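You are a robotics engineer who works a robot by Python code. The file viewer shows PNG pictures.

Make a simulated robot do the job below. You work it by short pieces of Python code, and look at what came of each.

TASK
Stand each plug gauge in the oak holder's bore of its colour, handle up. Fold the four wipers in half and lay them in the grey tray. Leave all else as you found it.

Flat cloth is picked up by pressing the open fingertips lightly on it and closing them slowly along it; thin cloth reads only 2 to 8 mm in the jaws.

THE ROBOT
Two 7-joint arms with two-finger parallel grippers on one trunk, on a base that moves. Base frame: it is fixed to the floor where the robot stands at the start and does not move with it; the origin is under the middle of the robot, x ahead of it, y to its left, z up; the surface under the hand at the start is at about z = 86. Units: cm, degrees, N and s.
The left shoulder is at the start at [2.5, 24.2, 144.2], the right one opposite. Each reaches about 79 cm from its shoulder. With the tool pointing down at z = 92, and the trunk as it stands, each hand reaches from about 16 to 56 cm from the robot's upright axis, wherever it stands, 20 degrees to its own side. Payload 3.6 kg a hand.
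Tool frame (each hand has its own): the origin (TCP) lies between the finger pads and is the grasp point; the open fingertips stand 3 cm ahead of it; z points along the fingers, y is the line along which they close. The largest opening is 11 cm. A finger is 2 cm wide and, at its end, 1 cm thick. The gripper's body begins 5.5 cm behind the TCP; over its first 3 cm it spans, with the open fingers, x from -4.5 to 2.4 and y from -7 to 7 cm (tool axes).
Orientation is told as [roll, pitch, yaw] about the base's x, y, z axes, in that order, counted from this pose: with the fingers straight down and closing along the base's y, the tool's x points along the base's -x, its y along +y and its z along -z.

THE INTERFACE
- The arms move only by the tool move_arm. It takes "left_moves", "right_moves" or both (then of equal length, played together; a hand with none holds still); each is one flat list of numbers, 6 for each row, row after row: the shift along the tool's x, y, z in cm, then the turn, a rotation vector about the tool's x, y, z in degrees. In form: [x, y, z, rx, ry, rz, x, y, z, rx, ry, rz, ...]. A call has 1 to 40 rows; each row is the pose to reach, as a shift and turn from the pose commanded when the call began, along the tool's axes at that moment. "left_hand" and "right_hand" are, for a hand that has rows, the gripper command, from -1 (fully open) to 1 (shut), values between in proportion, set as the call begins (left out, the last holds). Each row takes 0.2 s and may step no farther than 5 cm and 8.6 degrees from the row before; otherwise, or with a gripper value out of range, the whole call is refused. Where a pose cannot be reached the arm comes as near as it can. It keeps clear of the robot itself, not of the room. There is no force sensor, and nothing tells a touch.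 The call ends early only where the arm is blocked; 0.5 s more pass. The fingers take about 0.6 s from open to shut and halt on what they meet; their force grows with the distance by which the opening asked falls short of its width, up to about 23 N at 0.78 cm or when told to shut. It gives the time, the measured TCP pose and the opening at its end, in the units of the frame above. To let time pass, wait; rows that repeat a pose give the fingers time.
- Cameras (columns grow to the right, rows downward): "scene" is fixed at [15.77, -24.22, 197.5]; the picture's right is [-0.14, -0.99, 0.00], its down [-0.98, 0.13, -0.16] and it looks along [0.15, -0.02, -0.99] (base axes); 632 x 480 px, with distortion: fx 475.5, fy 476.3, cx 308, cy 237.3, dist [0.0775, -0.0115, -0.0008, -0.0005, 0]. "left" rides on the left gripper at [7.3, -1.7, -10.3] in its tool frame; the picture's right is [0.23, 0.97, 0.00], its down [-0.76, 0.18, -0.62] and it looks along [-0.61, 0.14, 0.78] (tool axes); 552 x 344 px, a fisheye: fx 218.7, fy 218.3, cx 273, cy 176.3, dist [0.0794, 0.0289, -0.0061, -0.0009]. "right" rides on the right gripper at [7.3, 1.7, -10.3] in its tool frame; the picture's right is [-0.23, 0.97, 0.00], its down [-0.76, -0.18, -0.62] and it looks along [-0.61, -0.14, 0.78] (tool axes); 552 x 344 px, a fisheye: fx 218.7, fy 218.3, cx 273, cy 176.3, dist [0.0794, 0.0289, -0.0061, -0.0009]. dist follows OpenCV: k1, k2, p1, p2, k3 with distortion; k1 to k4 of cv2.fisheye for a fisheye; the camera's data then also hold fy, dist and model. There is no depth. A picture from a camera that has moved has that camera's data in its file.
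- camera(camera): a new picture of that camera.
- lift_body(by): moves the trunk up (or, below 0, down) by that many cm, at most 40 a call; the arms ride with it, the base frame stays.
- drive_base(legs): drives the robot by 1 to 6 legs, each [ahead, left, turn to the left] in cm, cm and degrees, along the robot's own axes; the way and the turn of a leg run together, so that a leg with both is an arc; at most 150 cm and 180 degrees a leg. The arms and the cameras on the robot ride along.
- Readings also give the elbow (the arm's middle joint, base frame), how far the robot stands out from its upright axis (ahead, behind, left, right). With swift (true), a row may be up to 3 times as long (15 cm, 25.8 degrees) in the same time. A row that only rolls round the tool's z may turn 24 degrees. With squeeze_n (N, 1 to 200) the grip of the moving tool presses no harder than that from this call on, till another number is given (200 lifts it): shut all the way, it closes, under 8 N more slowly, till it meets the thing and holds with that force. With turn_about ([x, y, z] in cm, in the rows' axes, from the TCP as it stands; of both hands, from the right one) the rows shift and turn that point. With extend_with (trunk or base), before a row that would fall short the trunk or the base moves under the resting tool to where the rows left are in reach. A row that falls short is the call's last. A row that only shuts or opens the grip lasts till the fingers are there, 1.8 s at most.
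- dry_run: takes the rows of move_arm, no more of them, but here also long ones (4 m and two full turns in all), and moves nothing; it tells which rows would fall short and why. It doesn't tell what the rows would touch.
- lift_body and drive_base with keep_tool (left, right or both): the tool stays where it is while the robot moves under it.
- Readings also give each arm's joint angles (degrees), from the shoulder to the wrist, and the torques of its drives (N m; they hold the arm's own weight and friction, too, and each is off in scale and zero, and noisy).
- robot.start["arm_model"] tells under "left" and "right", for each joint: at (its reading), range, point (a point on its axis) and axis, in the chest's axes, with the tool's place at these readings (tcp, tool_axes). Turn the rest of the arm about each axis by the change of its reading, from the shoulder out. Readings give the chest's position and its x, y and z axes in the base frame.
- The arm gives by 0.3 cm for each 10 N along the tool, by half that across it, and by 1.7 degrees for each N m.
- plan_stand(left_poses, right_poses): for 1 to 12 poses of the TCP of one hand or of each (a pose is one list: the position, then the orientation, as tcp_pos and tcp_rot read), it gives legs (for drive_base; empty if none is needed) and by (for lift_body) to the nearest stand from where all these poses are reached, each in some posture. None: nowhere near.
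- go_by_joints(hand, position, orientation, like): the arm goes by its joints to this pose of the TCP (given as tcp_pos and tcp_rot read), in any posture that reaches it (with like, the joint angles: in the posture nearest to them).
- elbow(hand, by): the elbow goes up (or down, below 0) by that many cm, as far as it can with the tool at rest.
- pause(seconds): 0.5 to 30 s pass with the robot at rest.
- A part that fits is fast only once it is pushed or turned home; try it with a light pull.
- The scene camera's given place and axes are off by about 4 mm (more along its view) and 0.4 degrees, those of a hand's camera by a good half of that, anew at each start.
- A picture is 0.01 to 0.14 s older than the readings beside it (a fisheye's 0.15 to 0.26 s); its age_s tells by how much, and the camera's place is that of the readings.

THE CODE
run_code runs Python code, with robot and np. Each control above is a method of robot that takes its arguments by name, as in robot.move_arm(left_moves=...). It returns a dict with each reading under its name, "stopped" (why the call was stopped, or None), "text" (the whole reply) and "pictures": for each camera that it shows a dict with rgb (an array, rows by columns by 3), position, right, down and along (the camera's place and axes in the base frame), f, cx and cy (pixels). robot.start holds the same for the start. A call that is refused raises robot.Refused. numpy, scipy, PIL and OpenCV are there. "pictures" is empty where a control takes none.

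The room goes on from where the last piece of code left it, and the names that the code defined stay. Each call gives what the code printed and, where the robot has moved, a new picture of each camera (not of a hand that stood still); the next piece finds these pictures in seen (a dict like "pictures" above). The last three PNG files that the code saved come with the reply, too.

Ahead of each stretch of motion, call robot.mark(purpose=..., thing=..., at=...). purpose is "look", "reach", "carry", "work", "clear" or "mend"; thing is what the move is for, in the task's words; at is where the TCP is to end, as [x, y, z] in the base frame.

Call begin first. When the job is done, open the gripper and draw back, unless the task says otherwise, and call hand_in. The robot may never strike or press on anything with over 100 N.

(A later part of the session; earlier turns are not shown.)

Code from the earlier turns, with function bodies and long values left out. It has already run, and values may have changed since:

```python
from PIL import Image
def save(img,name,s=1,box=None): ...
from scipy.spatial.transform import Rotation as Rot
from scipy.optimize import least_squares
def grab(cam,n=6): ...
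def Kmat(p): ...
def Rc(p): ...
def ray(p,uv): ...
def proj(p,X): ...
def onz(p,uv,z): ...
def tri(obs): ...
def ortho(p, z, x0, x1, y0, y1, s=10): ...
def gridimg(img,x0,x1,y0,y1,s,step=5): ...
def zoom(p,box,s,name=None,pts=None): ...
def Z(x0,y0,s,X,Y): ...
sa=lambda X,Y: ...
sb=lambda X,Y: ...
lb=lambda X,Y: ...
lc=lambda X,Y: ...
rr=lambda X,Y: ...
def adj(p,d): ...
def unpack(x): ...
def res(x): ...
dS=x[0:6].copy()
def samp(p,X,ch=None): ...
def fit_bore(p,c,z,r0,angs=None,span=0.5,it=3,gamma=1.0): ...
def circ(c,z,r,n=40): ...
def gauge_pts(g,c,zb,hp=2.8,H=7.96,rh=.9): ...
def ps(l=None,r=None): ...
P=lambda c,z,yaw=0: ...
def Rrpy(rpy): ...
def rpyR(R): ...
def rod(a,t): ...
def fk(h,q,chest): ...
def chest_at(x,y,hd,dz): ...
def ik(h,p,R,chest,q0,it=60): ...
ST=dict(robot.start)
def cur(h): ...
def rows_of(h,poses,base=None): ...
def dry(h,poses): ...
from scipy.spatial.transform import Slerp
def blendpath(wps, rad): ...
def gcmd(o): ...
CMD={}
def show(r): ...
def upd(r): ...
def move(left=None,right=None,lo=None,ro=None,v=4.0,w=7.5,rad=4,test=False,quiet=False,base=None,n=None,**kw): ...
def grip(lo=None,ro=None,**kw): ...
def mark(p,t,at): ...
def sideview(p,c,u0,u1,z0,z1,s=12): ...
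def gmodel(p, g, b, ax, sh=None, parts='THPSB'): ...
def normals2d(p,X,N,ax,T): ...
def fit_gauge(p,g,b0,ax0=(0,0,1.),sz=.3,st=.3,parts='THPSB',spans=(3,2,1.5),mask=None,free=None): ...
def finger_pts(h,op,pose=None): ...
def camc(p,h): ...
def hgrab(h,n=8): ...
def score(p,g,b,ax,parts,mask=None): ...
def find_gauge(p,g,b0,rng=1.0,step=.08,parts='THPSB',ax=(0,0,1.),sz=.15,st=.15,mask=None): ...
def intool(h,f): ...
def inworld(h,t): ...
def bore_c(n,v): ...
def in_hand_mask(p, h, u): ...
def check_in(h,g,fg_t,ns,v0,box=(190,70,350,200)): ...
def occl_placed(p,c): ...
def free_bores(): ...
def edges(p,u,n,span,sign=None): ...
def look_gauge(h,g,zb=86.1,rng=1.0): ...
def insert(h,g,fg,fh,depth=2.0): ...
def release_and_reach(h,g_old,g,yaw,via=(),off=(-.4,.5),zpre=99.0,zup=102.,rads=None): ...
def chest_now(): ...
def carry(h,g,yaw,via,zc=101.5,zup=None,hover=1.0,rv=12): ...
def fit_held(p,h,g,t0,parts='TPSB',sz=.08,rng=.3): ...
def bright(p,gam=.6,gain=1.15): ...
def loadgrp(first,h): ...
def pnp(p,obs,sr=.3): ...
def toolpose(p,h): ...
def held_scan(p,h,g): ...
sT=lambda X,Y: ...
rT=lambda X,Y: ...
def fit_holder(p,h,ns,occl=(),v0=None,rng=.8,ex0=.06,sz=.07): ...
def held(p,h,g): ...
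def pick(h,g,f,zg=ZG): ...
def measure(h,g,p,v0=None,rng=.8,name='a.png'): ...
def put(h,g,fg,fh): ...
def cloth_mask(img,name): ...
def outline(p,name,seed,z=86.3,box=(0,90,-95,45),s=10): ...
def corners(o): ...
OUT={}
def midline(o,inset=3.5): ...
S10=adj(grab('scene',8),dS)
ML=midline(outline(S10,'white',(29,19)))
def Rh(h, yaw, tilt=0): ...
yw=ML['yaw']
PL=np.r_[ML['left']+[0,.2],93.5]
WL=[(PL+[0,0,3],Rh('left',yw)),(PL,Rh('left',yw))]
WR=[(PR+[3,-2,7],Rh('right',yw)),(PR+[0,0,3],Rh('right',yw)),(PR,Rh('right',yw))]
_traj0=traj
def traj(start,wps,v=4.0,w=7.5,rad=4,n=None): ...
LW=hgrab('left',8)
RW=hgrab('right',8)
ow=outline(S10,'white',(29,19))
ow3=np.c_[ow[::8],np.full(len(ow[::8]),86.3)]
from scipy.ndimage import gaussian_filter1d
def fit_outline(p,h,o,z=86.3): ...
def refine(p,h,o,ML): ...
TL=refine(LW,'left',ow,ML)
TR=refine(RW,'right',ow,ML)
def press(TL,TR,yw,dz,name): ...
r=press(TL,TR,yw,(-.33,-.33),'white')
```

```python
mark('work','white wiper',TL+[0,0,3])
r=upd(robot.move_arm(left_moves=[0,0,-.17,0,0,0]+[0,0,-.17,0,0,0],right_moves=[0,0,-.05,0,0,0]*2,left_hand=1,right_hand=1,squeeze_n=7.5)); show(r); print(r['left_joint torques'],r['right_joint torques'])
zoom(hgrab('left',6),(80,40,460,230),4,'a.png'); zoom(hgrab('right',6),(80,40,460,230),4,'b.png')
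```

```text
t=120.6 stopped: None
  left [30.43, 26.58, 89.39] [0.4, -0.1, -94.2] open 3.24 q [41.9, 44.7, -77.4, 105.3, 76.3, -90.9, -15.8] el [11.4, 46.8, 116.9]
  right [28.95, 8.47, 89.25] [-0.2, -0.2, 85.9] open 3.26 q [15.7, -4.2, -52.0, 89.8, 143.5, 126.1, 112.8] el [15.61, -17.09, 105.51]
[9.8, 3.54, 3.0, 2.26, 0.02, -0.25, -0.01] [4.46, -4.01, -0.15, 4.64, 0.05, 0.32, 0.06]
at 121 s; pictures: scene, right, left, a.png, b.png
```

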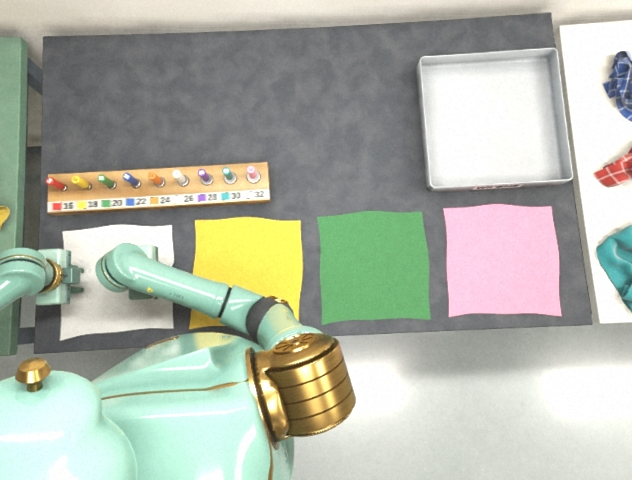

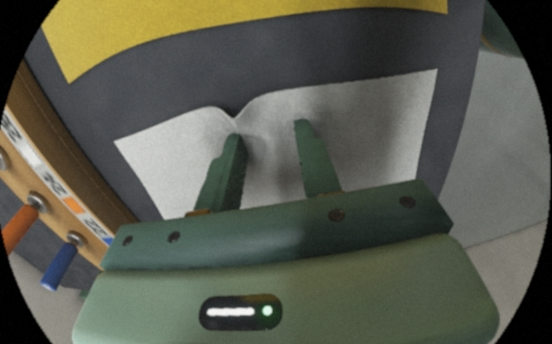

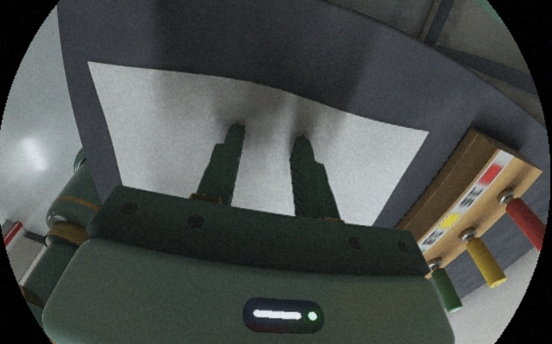

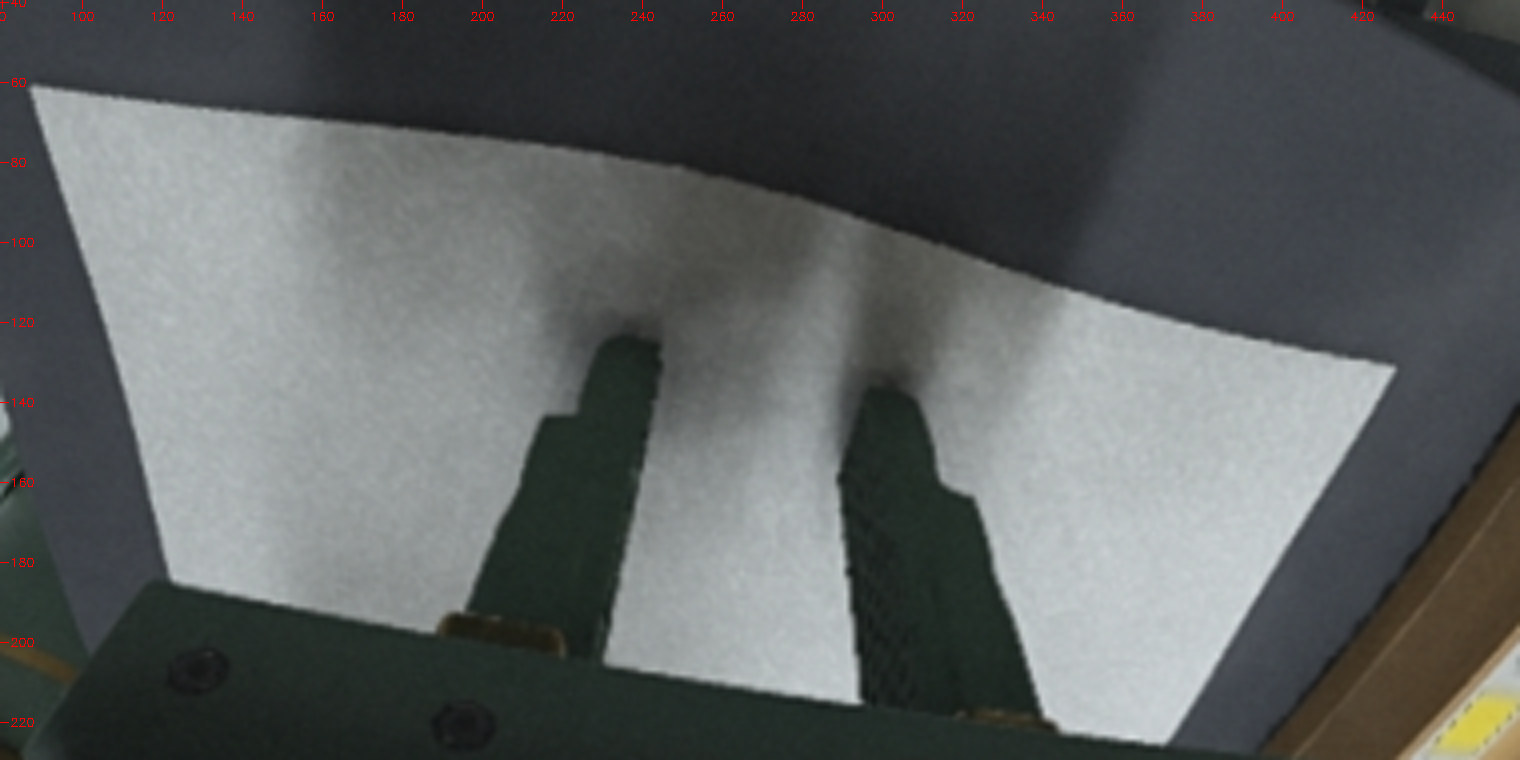

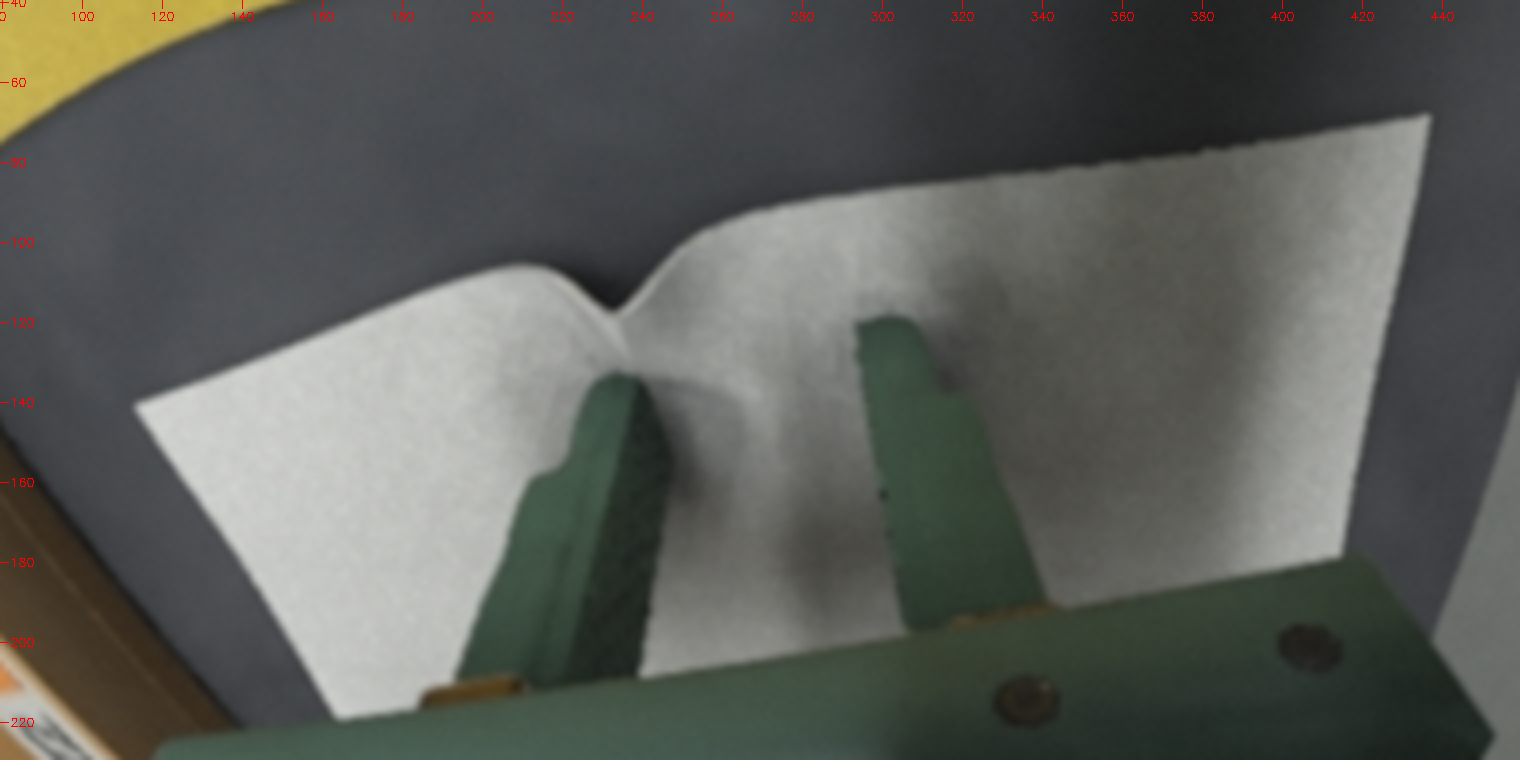

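```python
r=upd(robot.pause(seconds=1.0)); show(r); print(r['left_joint torques'],r['right_joint torques'])
zoom(hgrab('left',6),(80,40,460,230),4,'a.png'); zoom(hgrab('right',6),(80,40,460,230),4,'b.png')
```

```text
t=121.7 stopped: None
  left [30.39, 26.57, 89.39] [0.5, 0.0, -94.1] open 2.16 q [41.9, 44.8, -77.5, 105.5, 76.0, -91.0, -15.4] el [11.4, 46.8, 116.9]
  right [28.83, 8.47, 89.24] [-0.3, -0.4, 85.6] open 2.28 q [15.3, -4.2, -51.9, 90.1, 143.2, 125.9, 113.2] el [15.41, -17.2, 105.41]
[8.83, 3.73, 3.87, 3.01, 0.03, 0.0, -0.04] [5.11, -3.73, 0.52, 4.47, -0.17, 0.0, 0.06]
at 122 s; pictures: scene, right, left, a.png, b.png
```

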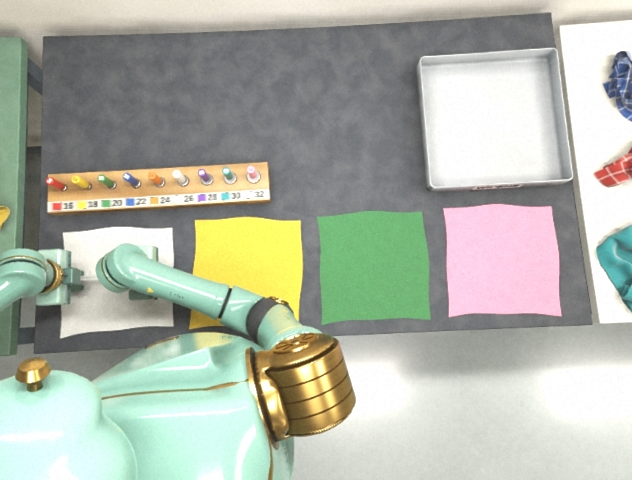

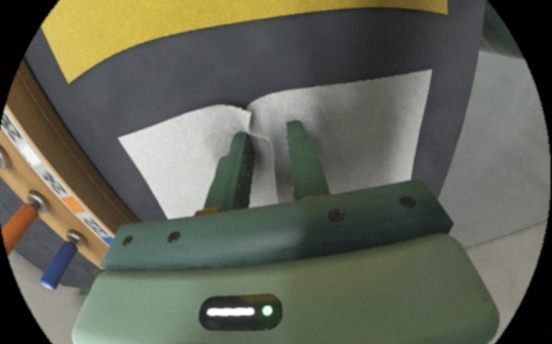

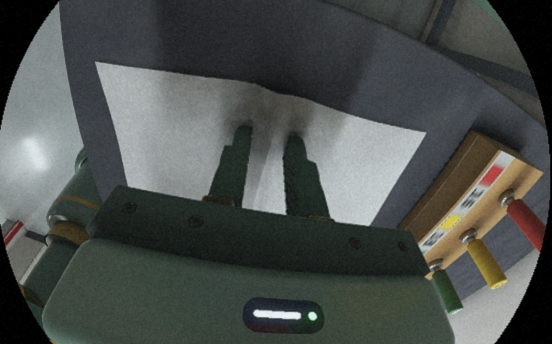

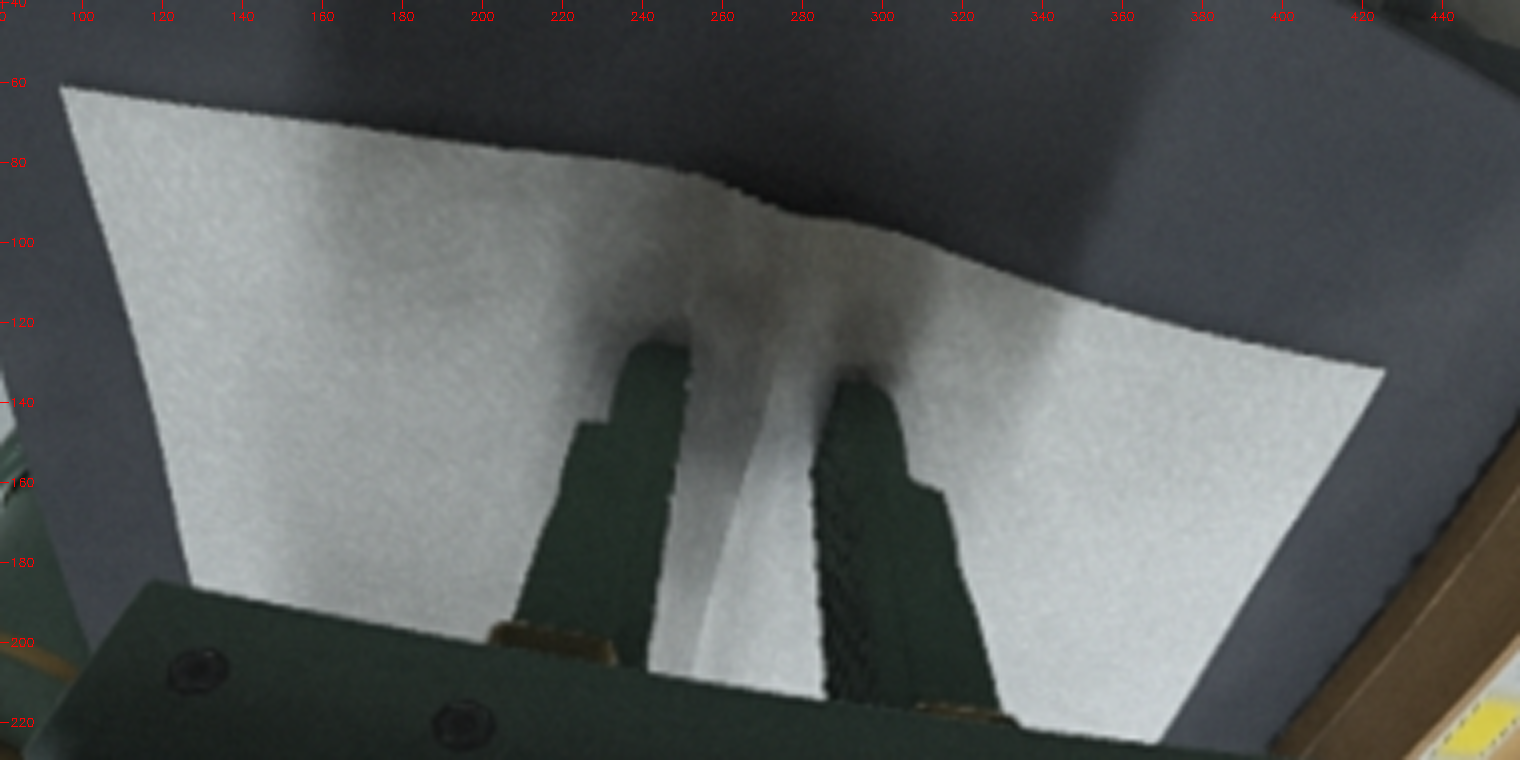

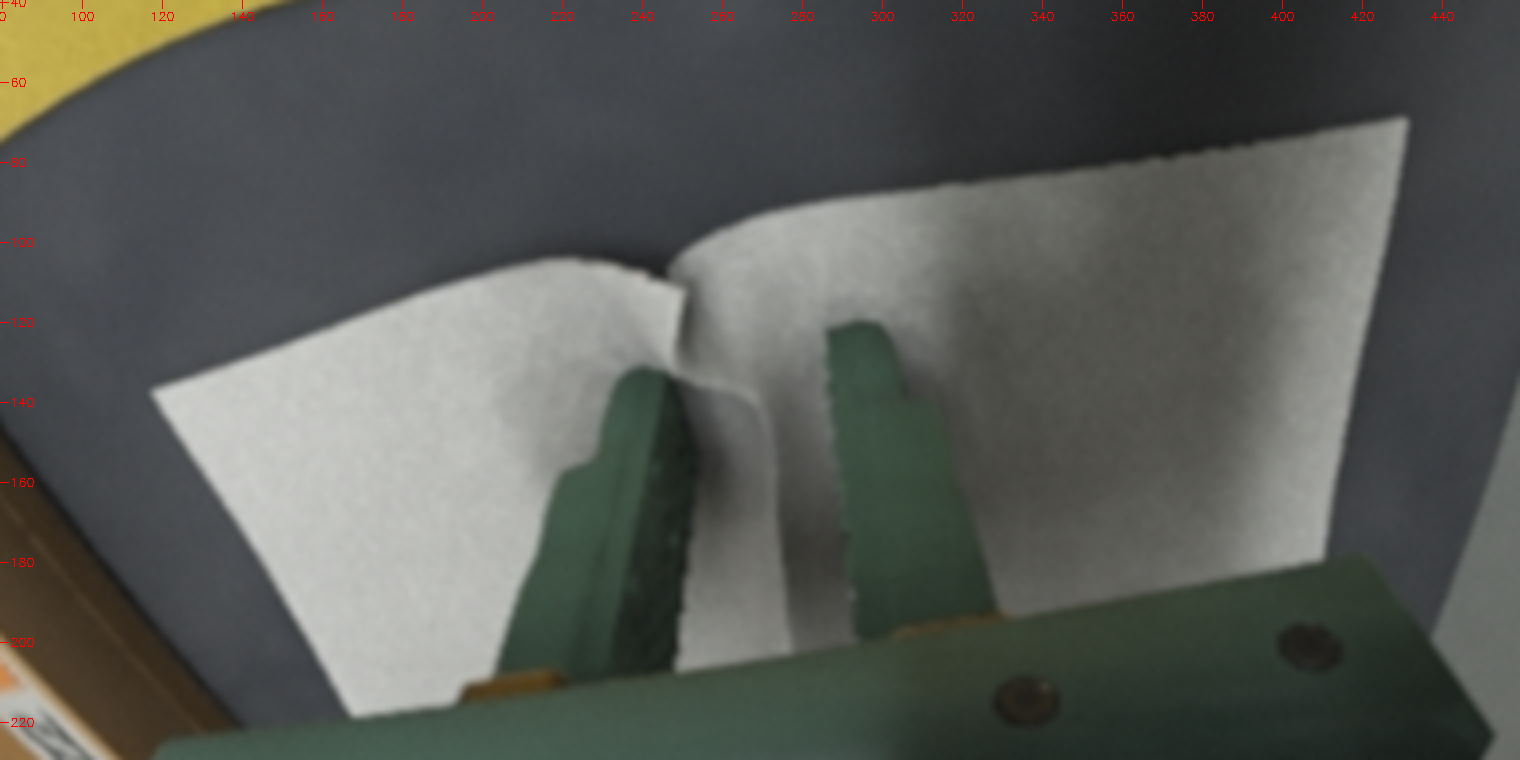

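```python
r=upd(robot.pause(seconds=2.2)); show(r); print(r['left_joint torques'],r['right_joint torques'])
zoom(hgrab('left',6),(80,40,460,230),4,'a.png'); zoom(hgrab('right',6),(80,40,460,230),4,'b.png')
Image.fromarray(gridimg(ortho(adj(grab('scene',5),dS),86.3,10,50,0,40,20),10,50,0,40,20)).save('c.png')
```

```text
t=123.9 stopped: None
  left [30.41, 26.58, 89.39] [0.5, 0.0, -94.1] open 0.24 q [41.9, 44.7, -77.5, 105.4, 76.1, -90.9, -15.5] el [11.4, 46.8, 116.9]
  right [28.93, 8.52, 89.26] [-0.2, -0.1, 85.7] open 0.26 q [15.5, -4.5, -51.8, 89.7, 143.1, 126.1, 112.8] el [15.49, -16.99, 105.49]
[8.72, 3.3, 3.08, 2.97, 0.23, -0.03, -0.06] [5.1, -3.94, 0.41, 4.53, -0.01, 0.04, 0.03]
at 124 s; pictures: scene, right, left, a.png, b.png, c.png
```

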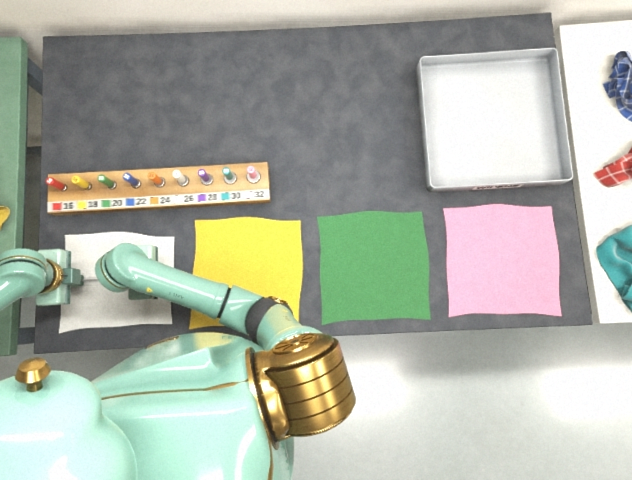

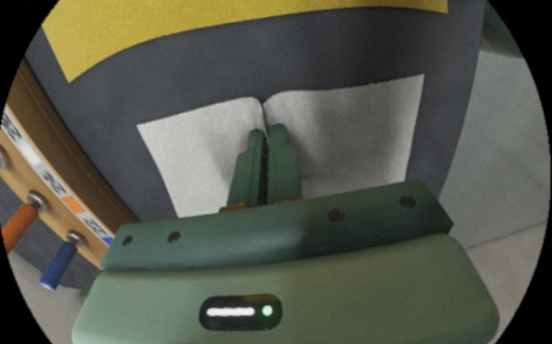

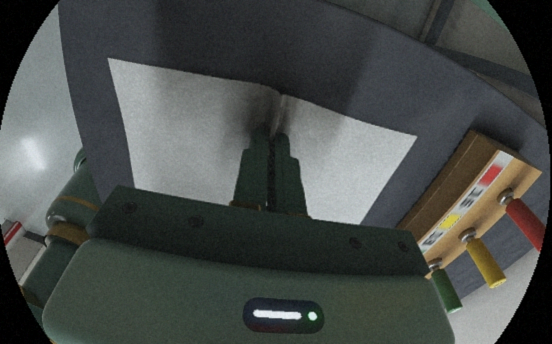

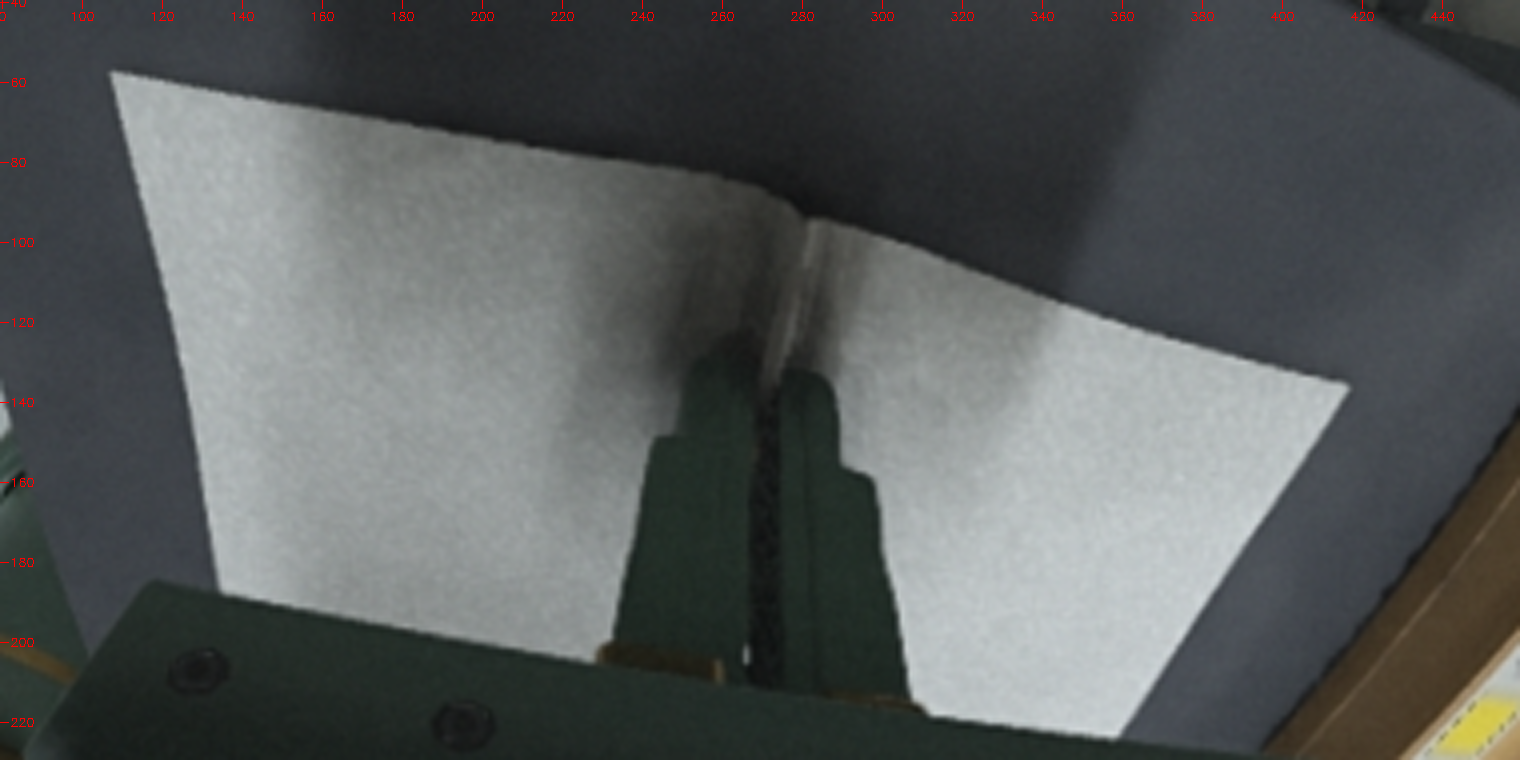

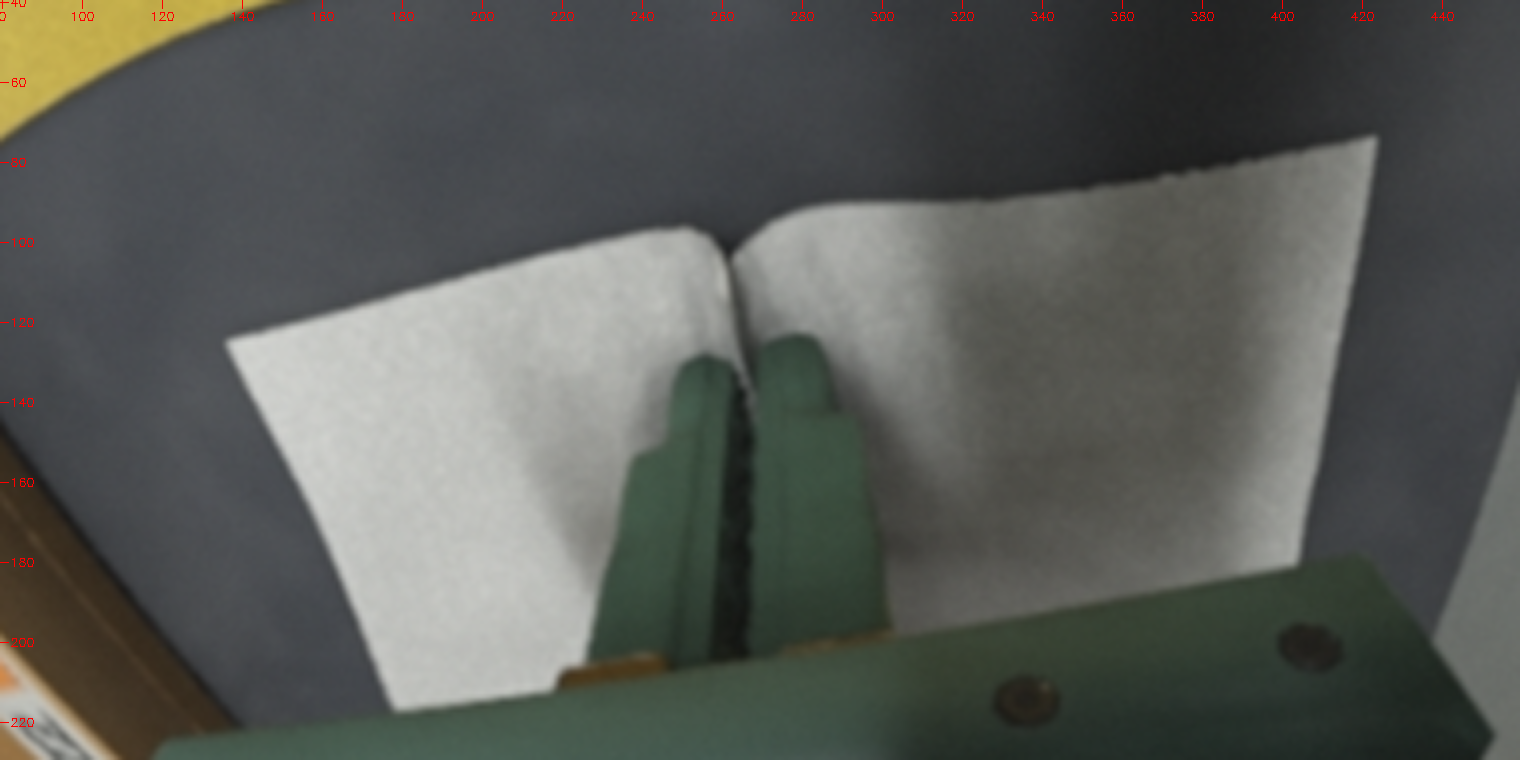

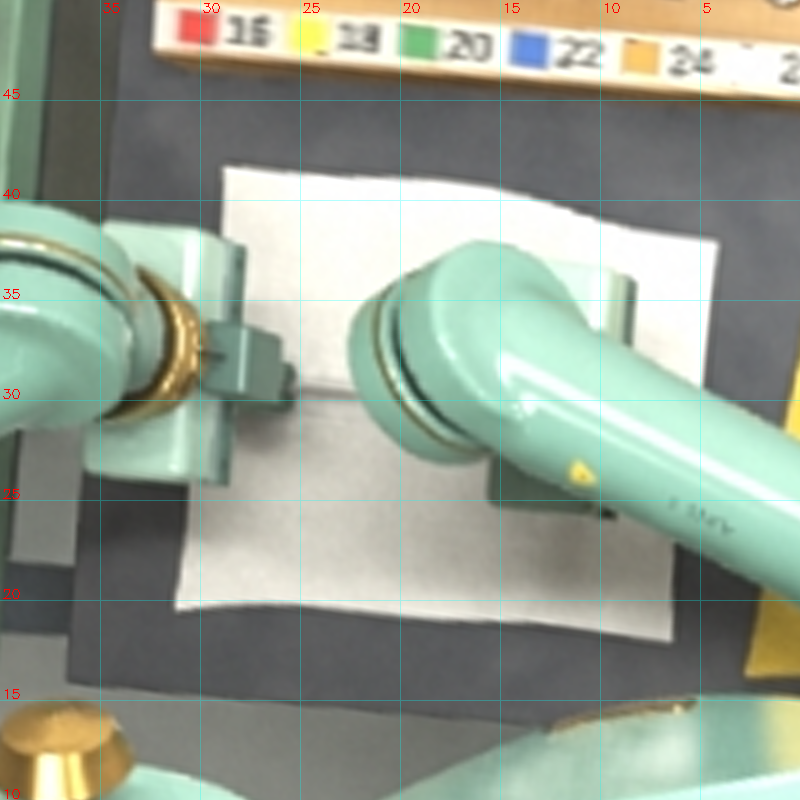

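```python
def Rf(yaw,tilt): return Rot.from_euler('z',yaw,degrees=True).as_matrix()@Rot.from_euler('y',-tilt,degrees=True).as_matrix()
def tips(h):
    p,R=cur(h); return p+3*R[:,2]
def frame_now():
    a,b=tips('left'),tips('right'); d=a-b; yaw=np.degrees(np.arctan2(-d[0],d[1])); z=(cur('left')[1][:,2]+cur('right')[1][:,2])/2
    tilt=np.degrees(np.arctan2(z@Rf(yaw,0)[:,0],-z[2])); return (a+b)/2,yaw,tilt,np.linalg.norm(d[:2])
def move2(wps,v=3.5,w=6,rad=4,test=False,gap=None,lo=None,quiet=False,**kw):
    # wps: (fingertip midpoint, yaw, tilt); both hands ride on this frame, the gap kept
    c,yaw,tilt,g0=frame_now(); R0_=Rf(yaw,tilt); T=traj((c,R0_),[(p,Rf(y,t)) for p,y,t in wps],v,w,rad); args={}; N=len(T)
    for h,s in (('left',1),('right',-1)):
        p,R=cur(h); off=R0_.T@(p-c); Rr=R0_.T@R; offT=np.array([0,s*(gap or g0)/2,3.]); RrT=Rh(h,0); sl=Slerp([0,1],Rot.from_matrix([Rr,RrT])); poses=[]
        for i,(q,Rq) in enumerate(T):
            k=min(1,(i+1)/max(1,N*.7)); poses.append((q+Rq@(off+(offT-off)*k),Rq@sl(k).as_matrix()))
        args[h+'_moves']=rows_of(h,poses); CMD[h]=poses[-1]
    d=robot.dry_run(**args)['text']
    if test or 'every row is in reach' not in d: print('rows',N,d); return None
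    if lo is not None: args.update(left_hand=gcmd(lo),right_hand=gcmd(lo))
    r=upd(robot.move_arm(**args,**kw))
    if not quiet: show(r)
    print('frame',[np.round(a,2) for a in frame_now()]); return r
c,yaw,tilt,g0=frame_now(); print(c,yaw,tilt,g0)
mark('work','white wiper',[34,18,105])
r=move2([(c+[0,0,12],yaw,0),([35.5,11,102.5],5,12)],v=2.5,rad=3)
zoom(hgrab('left',6),(0,0,552,260),3,'a.png'); zoom(hgrab('right',6),(0,0,552,260),3,'b.png')
```

```text
[29.68847383 17.55128213 86.32506854] -4.734654490053345 0.34960275673633656 18.11550872640923
t=126.6 stopped: None
  left [34.18, 20.01, 105.19] [11.3, -0.3, -85.2] open 0.24 q [61.0, 40.1, -78.1, 123.7, 91.4, -112.5, 20.9] el [17.98, 45.91, 122.3]
  right [35.74, 1.86, 105.17] [-11.7, -0.1, 94.9] open 0.26 q [41.0, 14.1, -60.1, 116.8, 145.6, 156.8, 98.9] el [28.6, -24.7, 112.01]
frame [array([ 35.56,  10.98, 102.24]), np.float64(4.98), np.float64(11.5), np.float64(18.2)]
at 127 s; pictures: scene, right, left, a.png, b.png
```

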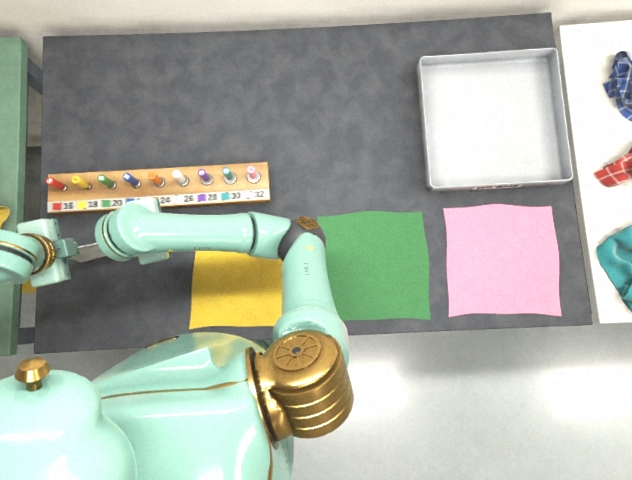

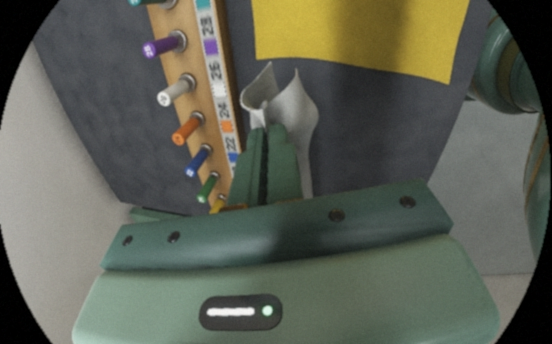

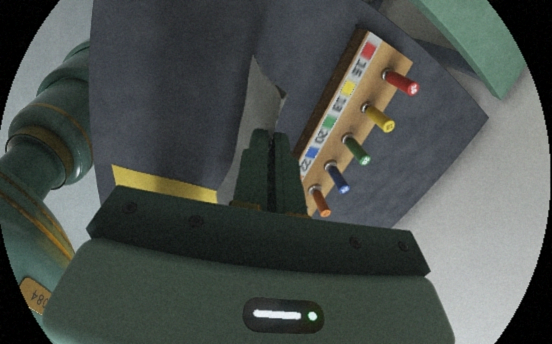

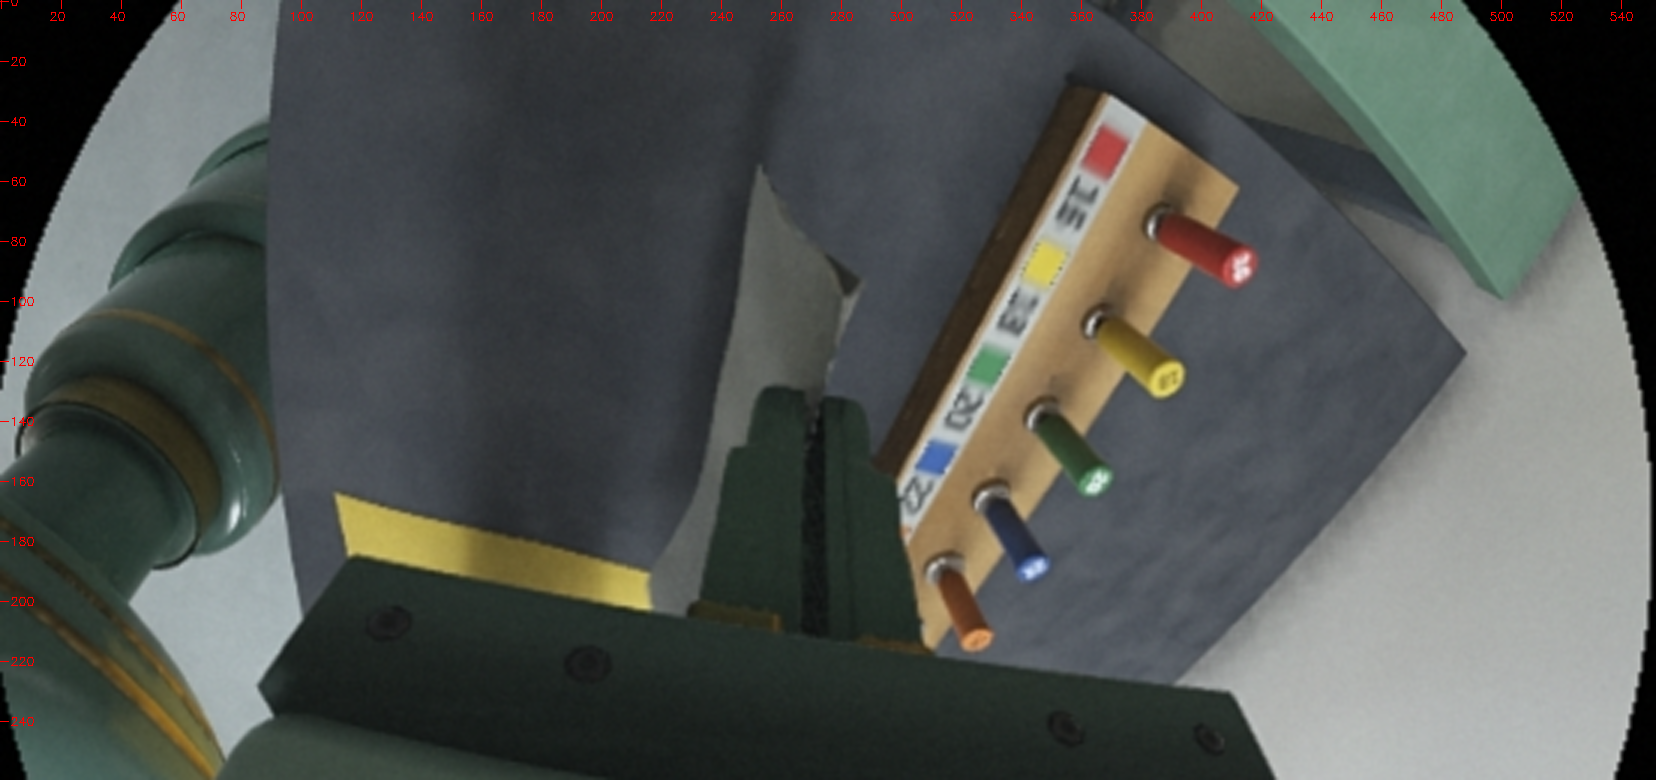

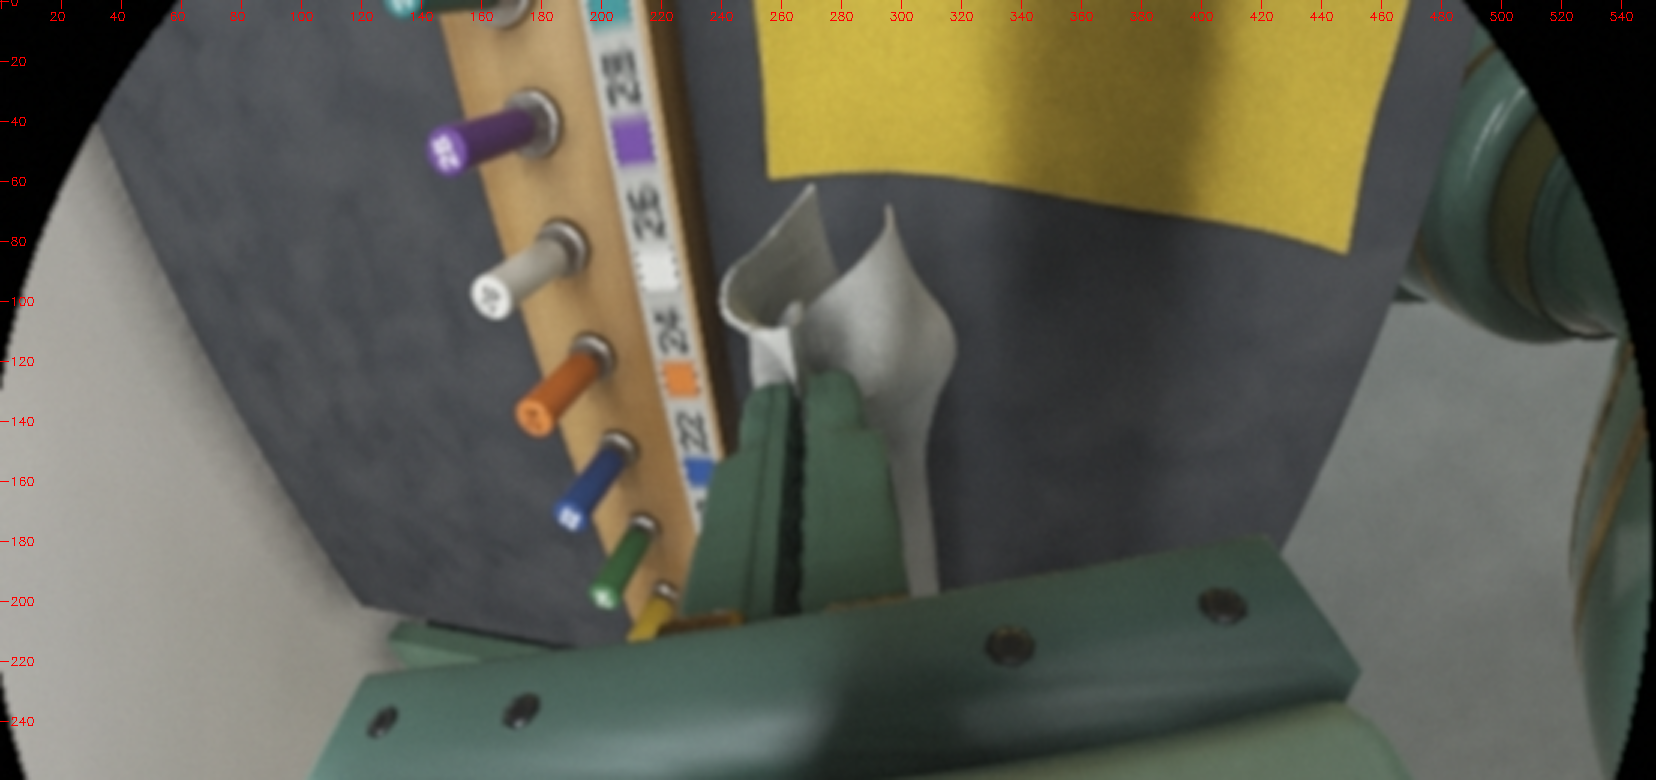

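```python
def leg_to(x,y,hd,frm=None):
    x0_,y0_,h0=frm or ST['robot x, y, heading']; th=np.radians(hd-h0); a=np.radians(h0)
    d=np.array([[np.cos(a),np.sin(a)],[-np.sin(a),np.cos(a)]])@np.array([x-x0_,y-y0_])
    if abs(th)>1e-4: V=np.array([[np.sin(th),np.cos(th)-1],[1-np.cos(th),np.sin(th)]])/th; d=np.linalg.solve(V,d)
    return [float(d[0]),float(d[1]),float(hd-h0)]
def drive(*goals,**kw):
    frm=tuple(ST['robot x, y, heading']); legs=[]
    for g_ in goals: legs.append(leg_to(*g_,frm=frm)); frm=tuple(g_)
    r=upd(robot.drive_base(legs=legs,**kw)); print('legs',np.round(legs,1),'->',r['robot x, y, heading'],'t',r['clock'],r['stopped']); return r
print('table corner',onz(S10,(591.8,324.8),86.1))
mark('carry','white wiper',[34,-52,105])
r=drive((-6,-28,-14))
if r['stopped'] is None and abs(r['robot x, y, heading'][0]+6)<6:
    r=drive((-3.8,-53.5,-14)); show(r); print(frame_now(),r['chest position'])
```

```text
table corner [  4.94789285 -87.47390322  86.1       ]
legs [[ -5.  -28.4 -24. ]] -> [-6.05, -27.58, -14.9] t 129.7 None
legs [[  8.6 -24.5   0.9]] -> [-4.03, -53.16, -14.3] t 132.1 None
t=132.1 stopped: None
  left [35.67, -49.06, 105.18] [11.3, -0.3, -109.3] open 0.24 q [61.0, 40.1, -78.1, 123.7, 91.3, -112.5, 20.9] el [31.5, -18.9, 122.3]
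  right [29.6, -66.22, 105.17] [-11.7, 0.0, 70.7] open 0.26 q [41.0, 14.0, -60.2, 116.8, 145.6, 156.9, 99.0] el [12.21, -87.7, 112.01]
(array([ 33.19694198, -57.84494958, 102.23526396]), np.float64(-19.41568920452534), np.float64(11.500344998112714), np.float64(18.186480377384836)) [-2.27, -53.61, 135.22]
at 132 s; pictures: scene, right, left
```

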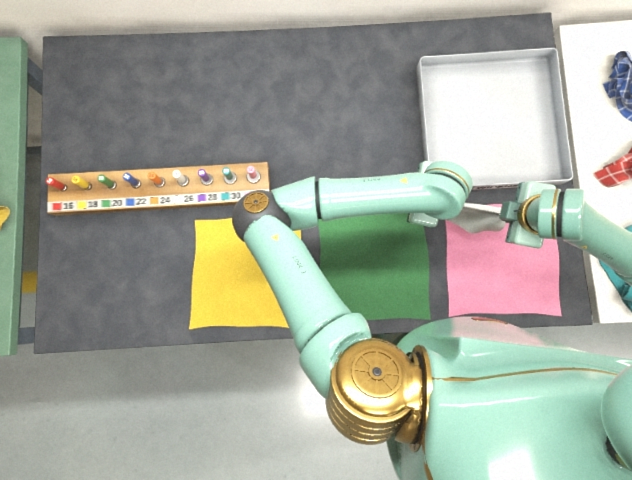

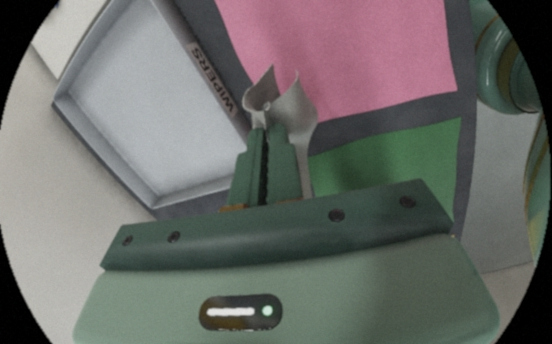

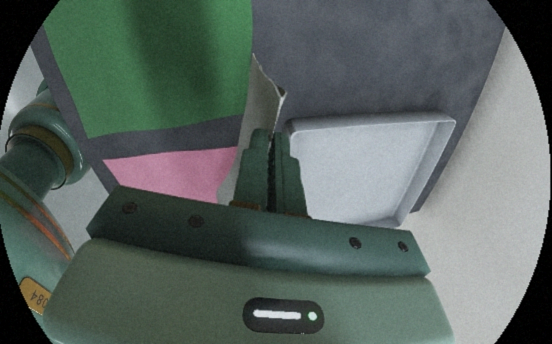

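```python
LT=hgrab('left',6); RT2=hgrab('right',6)
print('left vs green',fit_outline(LT,'left',OUT['green'])[::2]); print('right vs pink',fit_outline(RT2,'right',OUT['pink'])[::2])
TC=np.array([54.95,-73.95]); TY=-5.1; TU=np.array([np.cos(np.radians(TY)),np.sin(np.radians(TY))]); TV=np.array([-TU[1],TU[0]])
def tp(d,z,s=0): return np.r_[TC+d*TU+s*TV,z]
def rect(hw,z):
    t=np.linspace(-1,1,25); return np.array([tp(hw*a,z,hw*b) for s in(-1,1) for a,b in list(zip(t,s+0*t))+list(zip(s+0*t,t))])
zoom(LT,(240,80,500,250),6,'a.png',proj(LT,np.r_[rect(16.1,90.1),rect(15.3,86.5)])); zoom(RT2,(30,0,290,230),5,'b.png',proj(RT2,np.r_[rect(16.1,90.1),rect(15.3,86.5)]))
for tilt in (30,40,48):
    for d in (6,9,12):
        print(tilt,d,end=' '); move2([(tp(-8,105,.5),TY,25),(tp(d,103,.5),TY,tilt),(tp(d,97.5,.5),TY,tilt),(tp(d-10.5,88.6,.5),TY,tilt)],test=True)
```

```text
left vs green (array([ 0.23269326, -0.12400909, -0.06489397,  0.05761272]), 96)
right vs pink (array([ 0.3095804 ,  0.10149087, -0.2849529 , -0.32514333]), 85)
30 6 rows 18 every row is in reach
30 9 rows 19 left hand would fall short: row 12, 13 (row 12: the arm is stretched; short by 0.5 cm and 0.0 degrees; another posture of the arm reaches the last pose; with extend_with the robot looks for a place from which the rows are in reach)
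right hand would fall short: row 12, 13 (row 12: the arm is stretched; short by 0.5 cm and 0.0 degrees; another posture of the arm reaches the last pose; with extend_with the robot looks for a place from which the rows are in reach)
30 12 rows 20 left hand would fall short: row 12, 13, 14, 15, 16 (row 12: the arm is stretched; short by 0.9 cm and 0.0 degrees; another posture of the arm reaches the last pose; with extend_with the robot looks for a place from which the rows are in reach)
right hand would fall short: row 12, 13, 14, 15, 16 (row 12: the arm is stretched; short by 1.0 cm and 0.0 degrees; another posture of the arm reaches the last pose; with extend_with the robot looks for a place from which the rows are in reach)
40 6 rows 18 every row is in reach
40 9 rows 19 every row is in reach
40 12 rows 20 left hand would fall short: row 13, 14, 15 (row 13: the arm is stretched; short by 1.2 cm and 0.0 degrees; another posture of the arm reaches the last pose; with extend_with the robot looks for a place from which the rows are in reach)
right hand would fall short: row 13, 14 (row 13: the arm is stretched; short by 1.1 cm and 0.0 degrees; another posture of the arm reaches the last pose; with extend_with the robot looks for a place from which the rows are in reach)
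48 6 rows 18 right hand would fall short: row 16, 17, 18 (row 16: the arm would meet the robot's body; short by 2.1 cm and 0.0 degrees; another posture of the arm reaches the last pose; with extend_with the robot looks for a place from which the rows are in reach)
48 9 rows 19 right hand would fall short: row 17, 18, 19 (row 17: the arm would meet the robot's body; short by 1.4 cm and 0.0 degrees; another posture of the arm reaches the last pose; with extend_with the robot looks for a place from which the rows are in reach)
48 12 rows 20 right hand would fall short: row 19, 20 (row 19: the arm would meet the robot's body; short by 0.8 cm and 0.0 degrees; another posture of the arm reaches the last pose; with extend_with the robot looks for a place from which the rows are in reach)
at 134 s; pictures: scene, a.png, b.png
```

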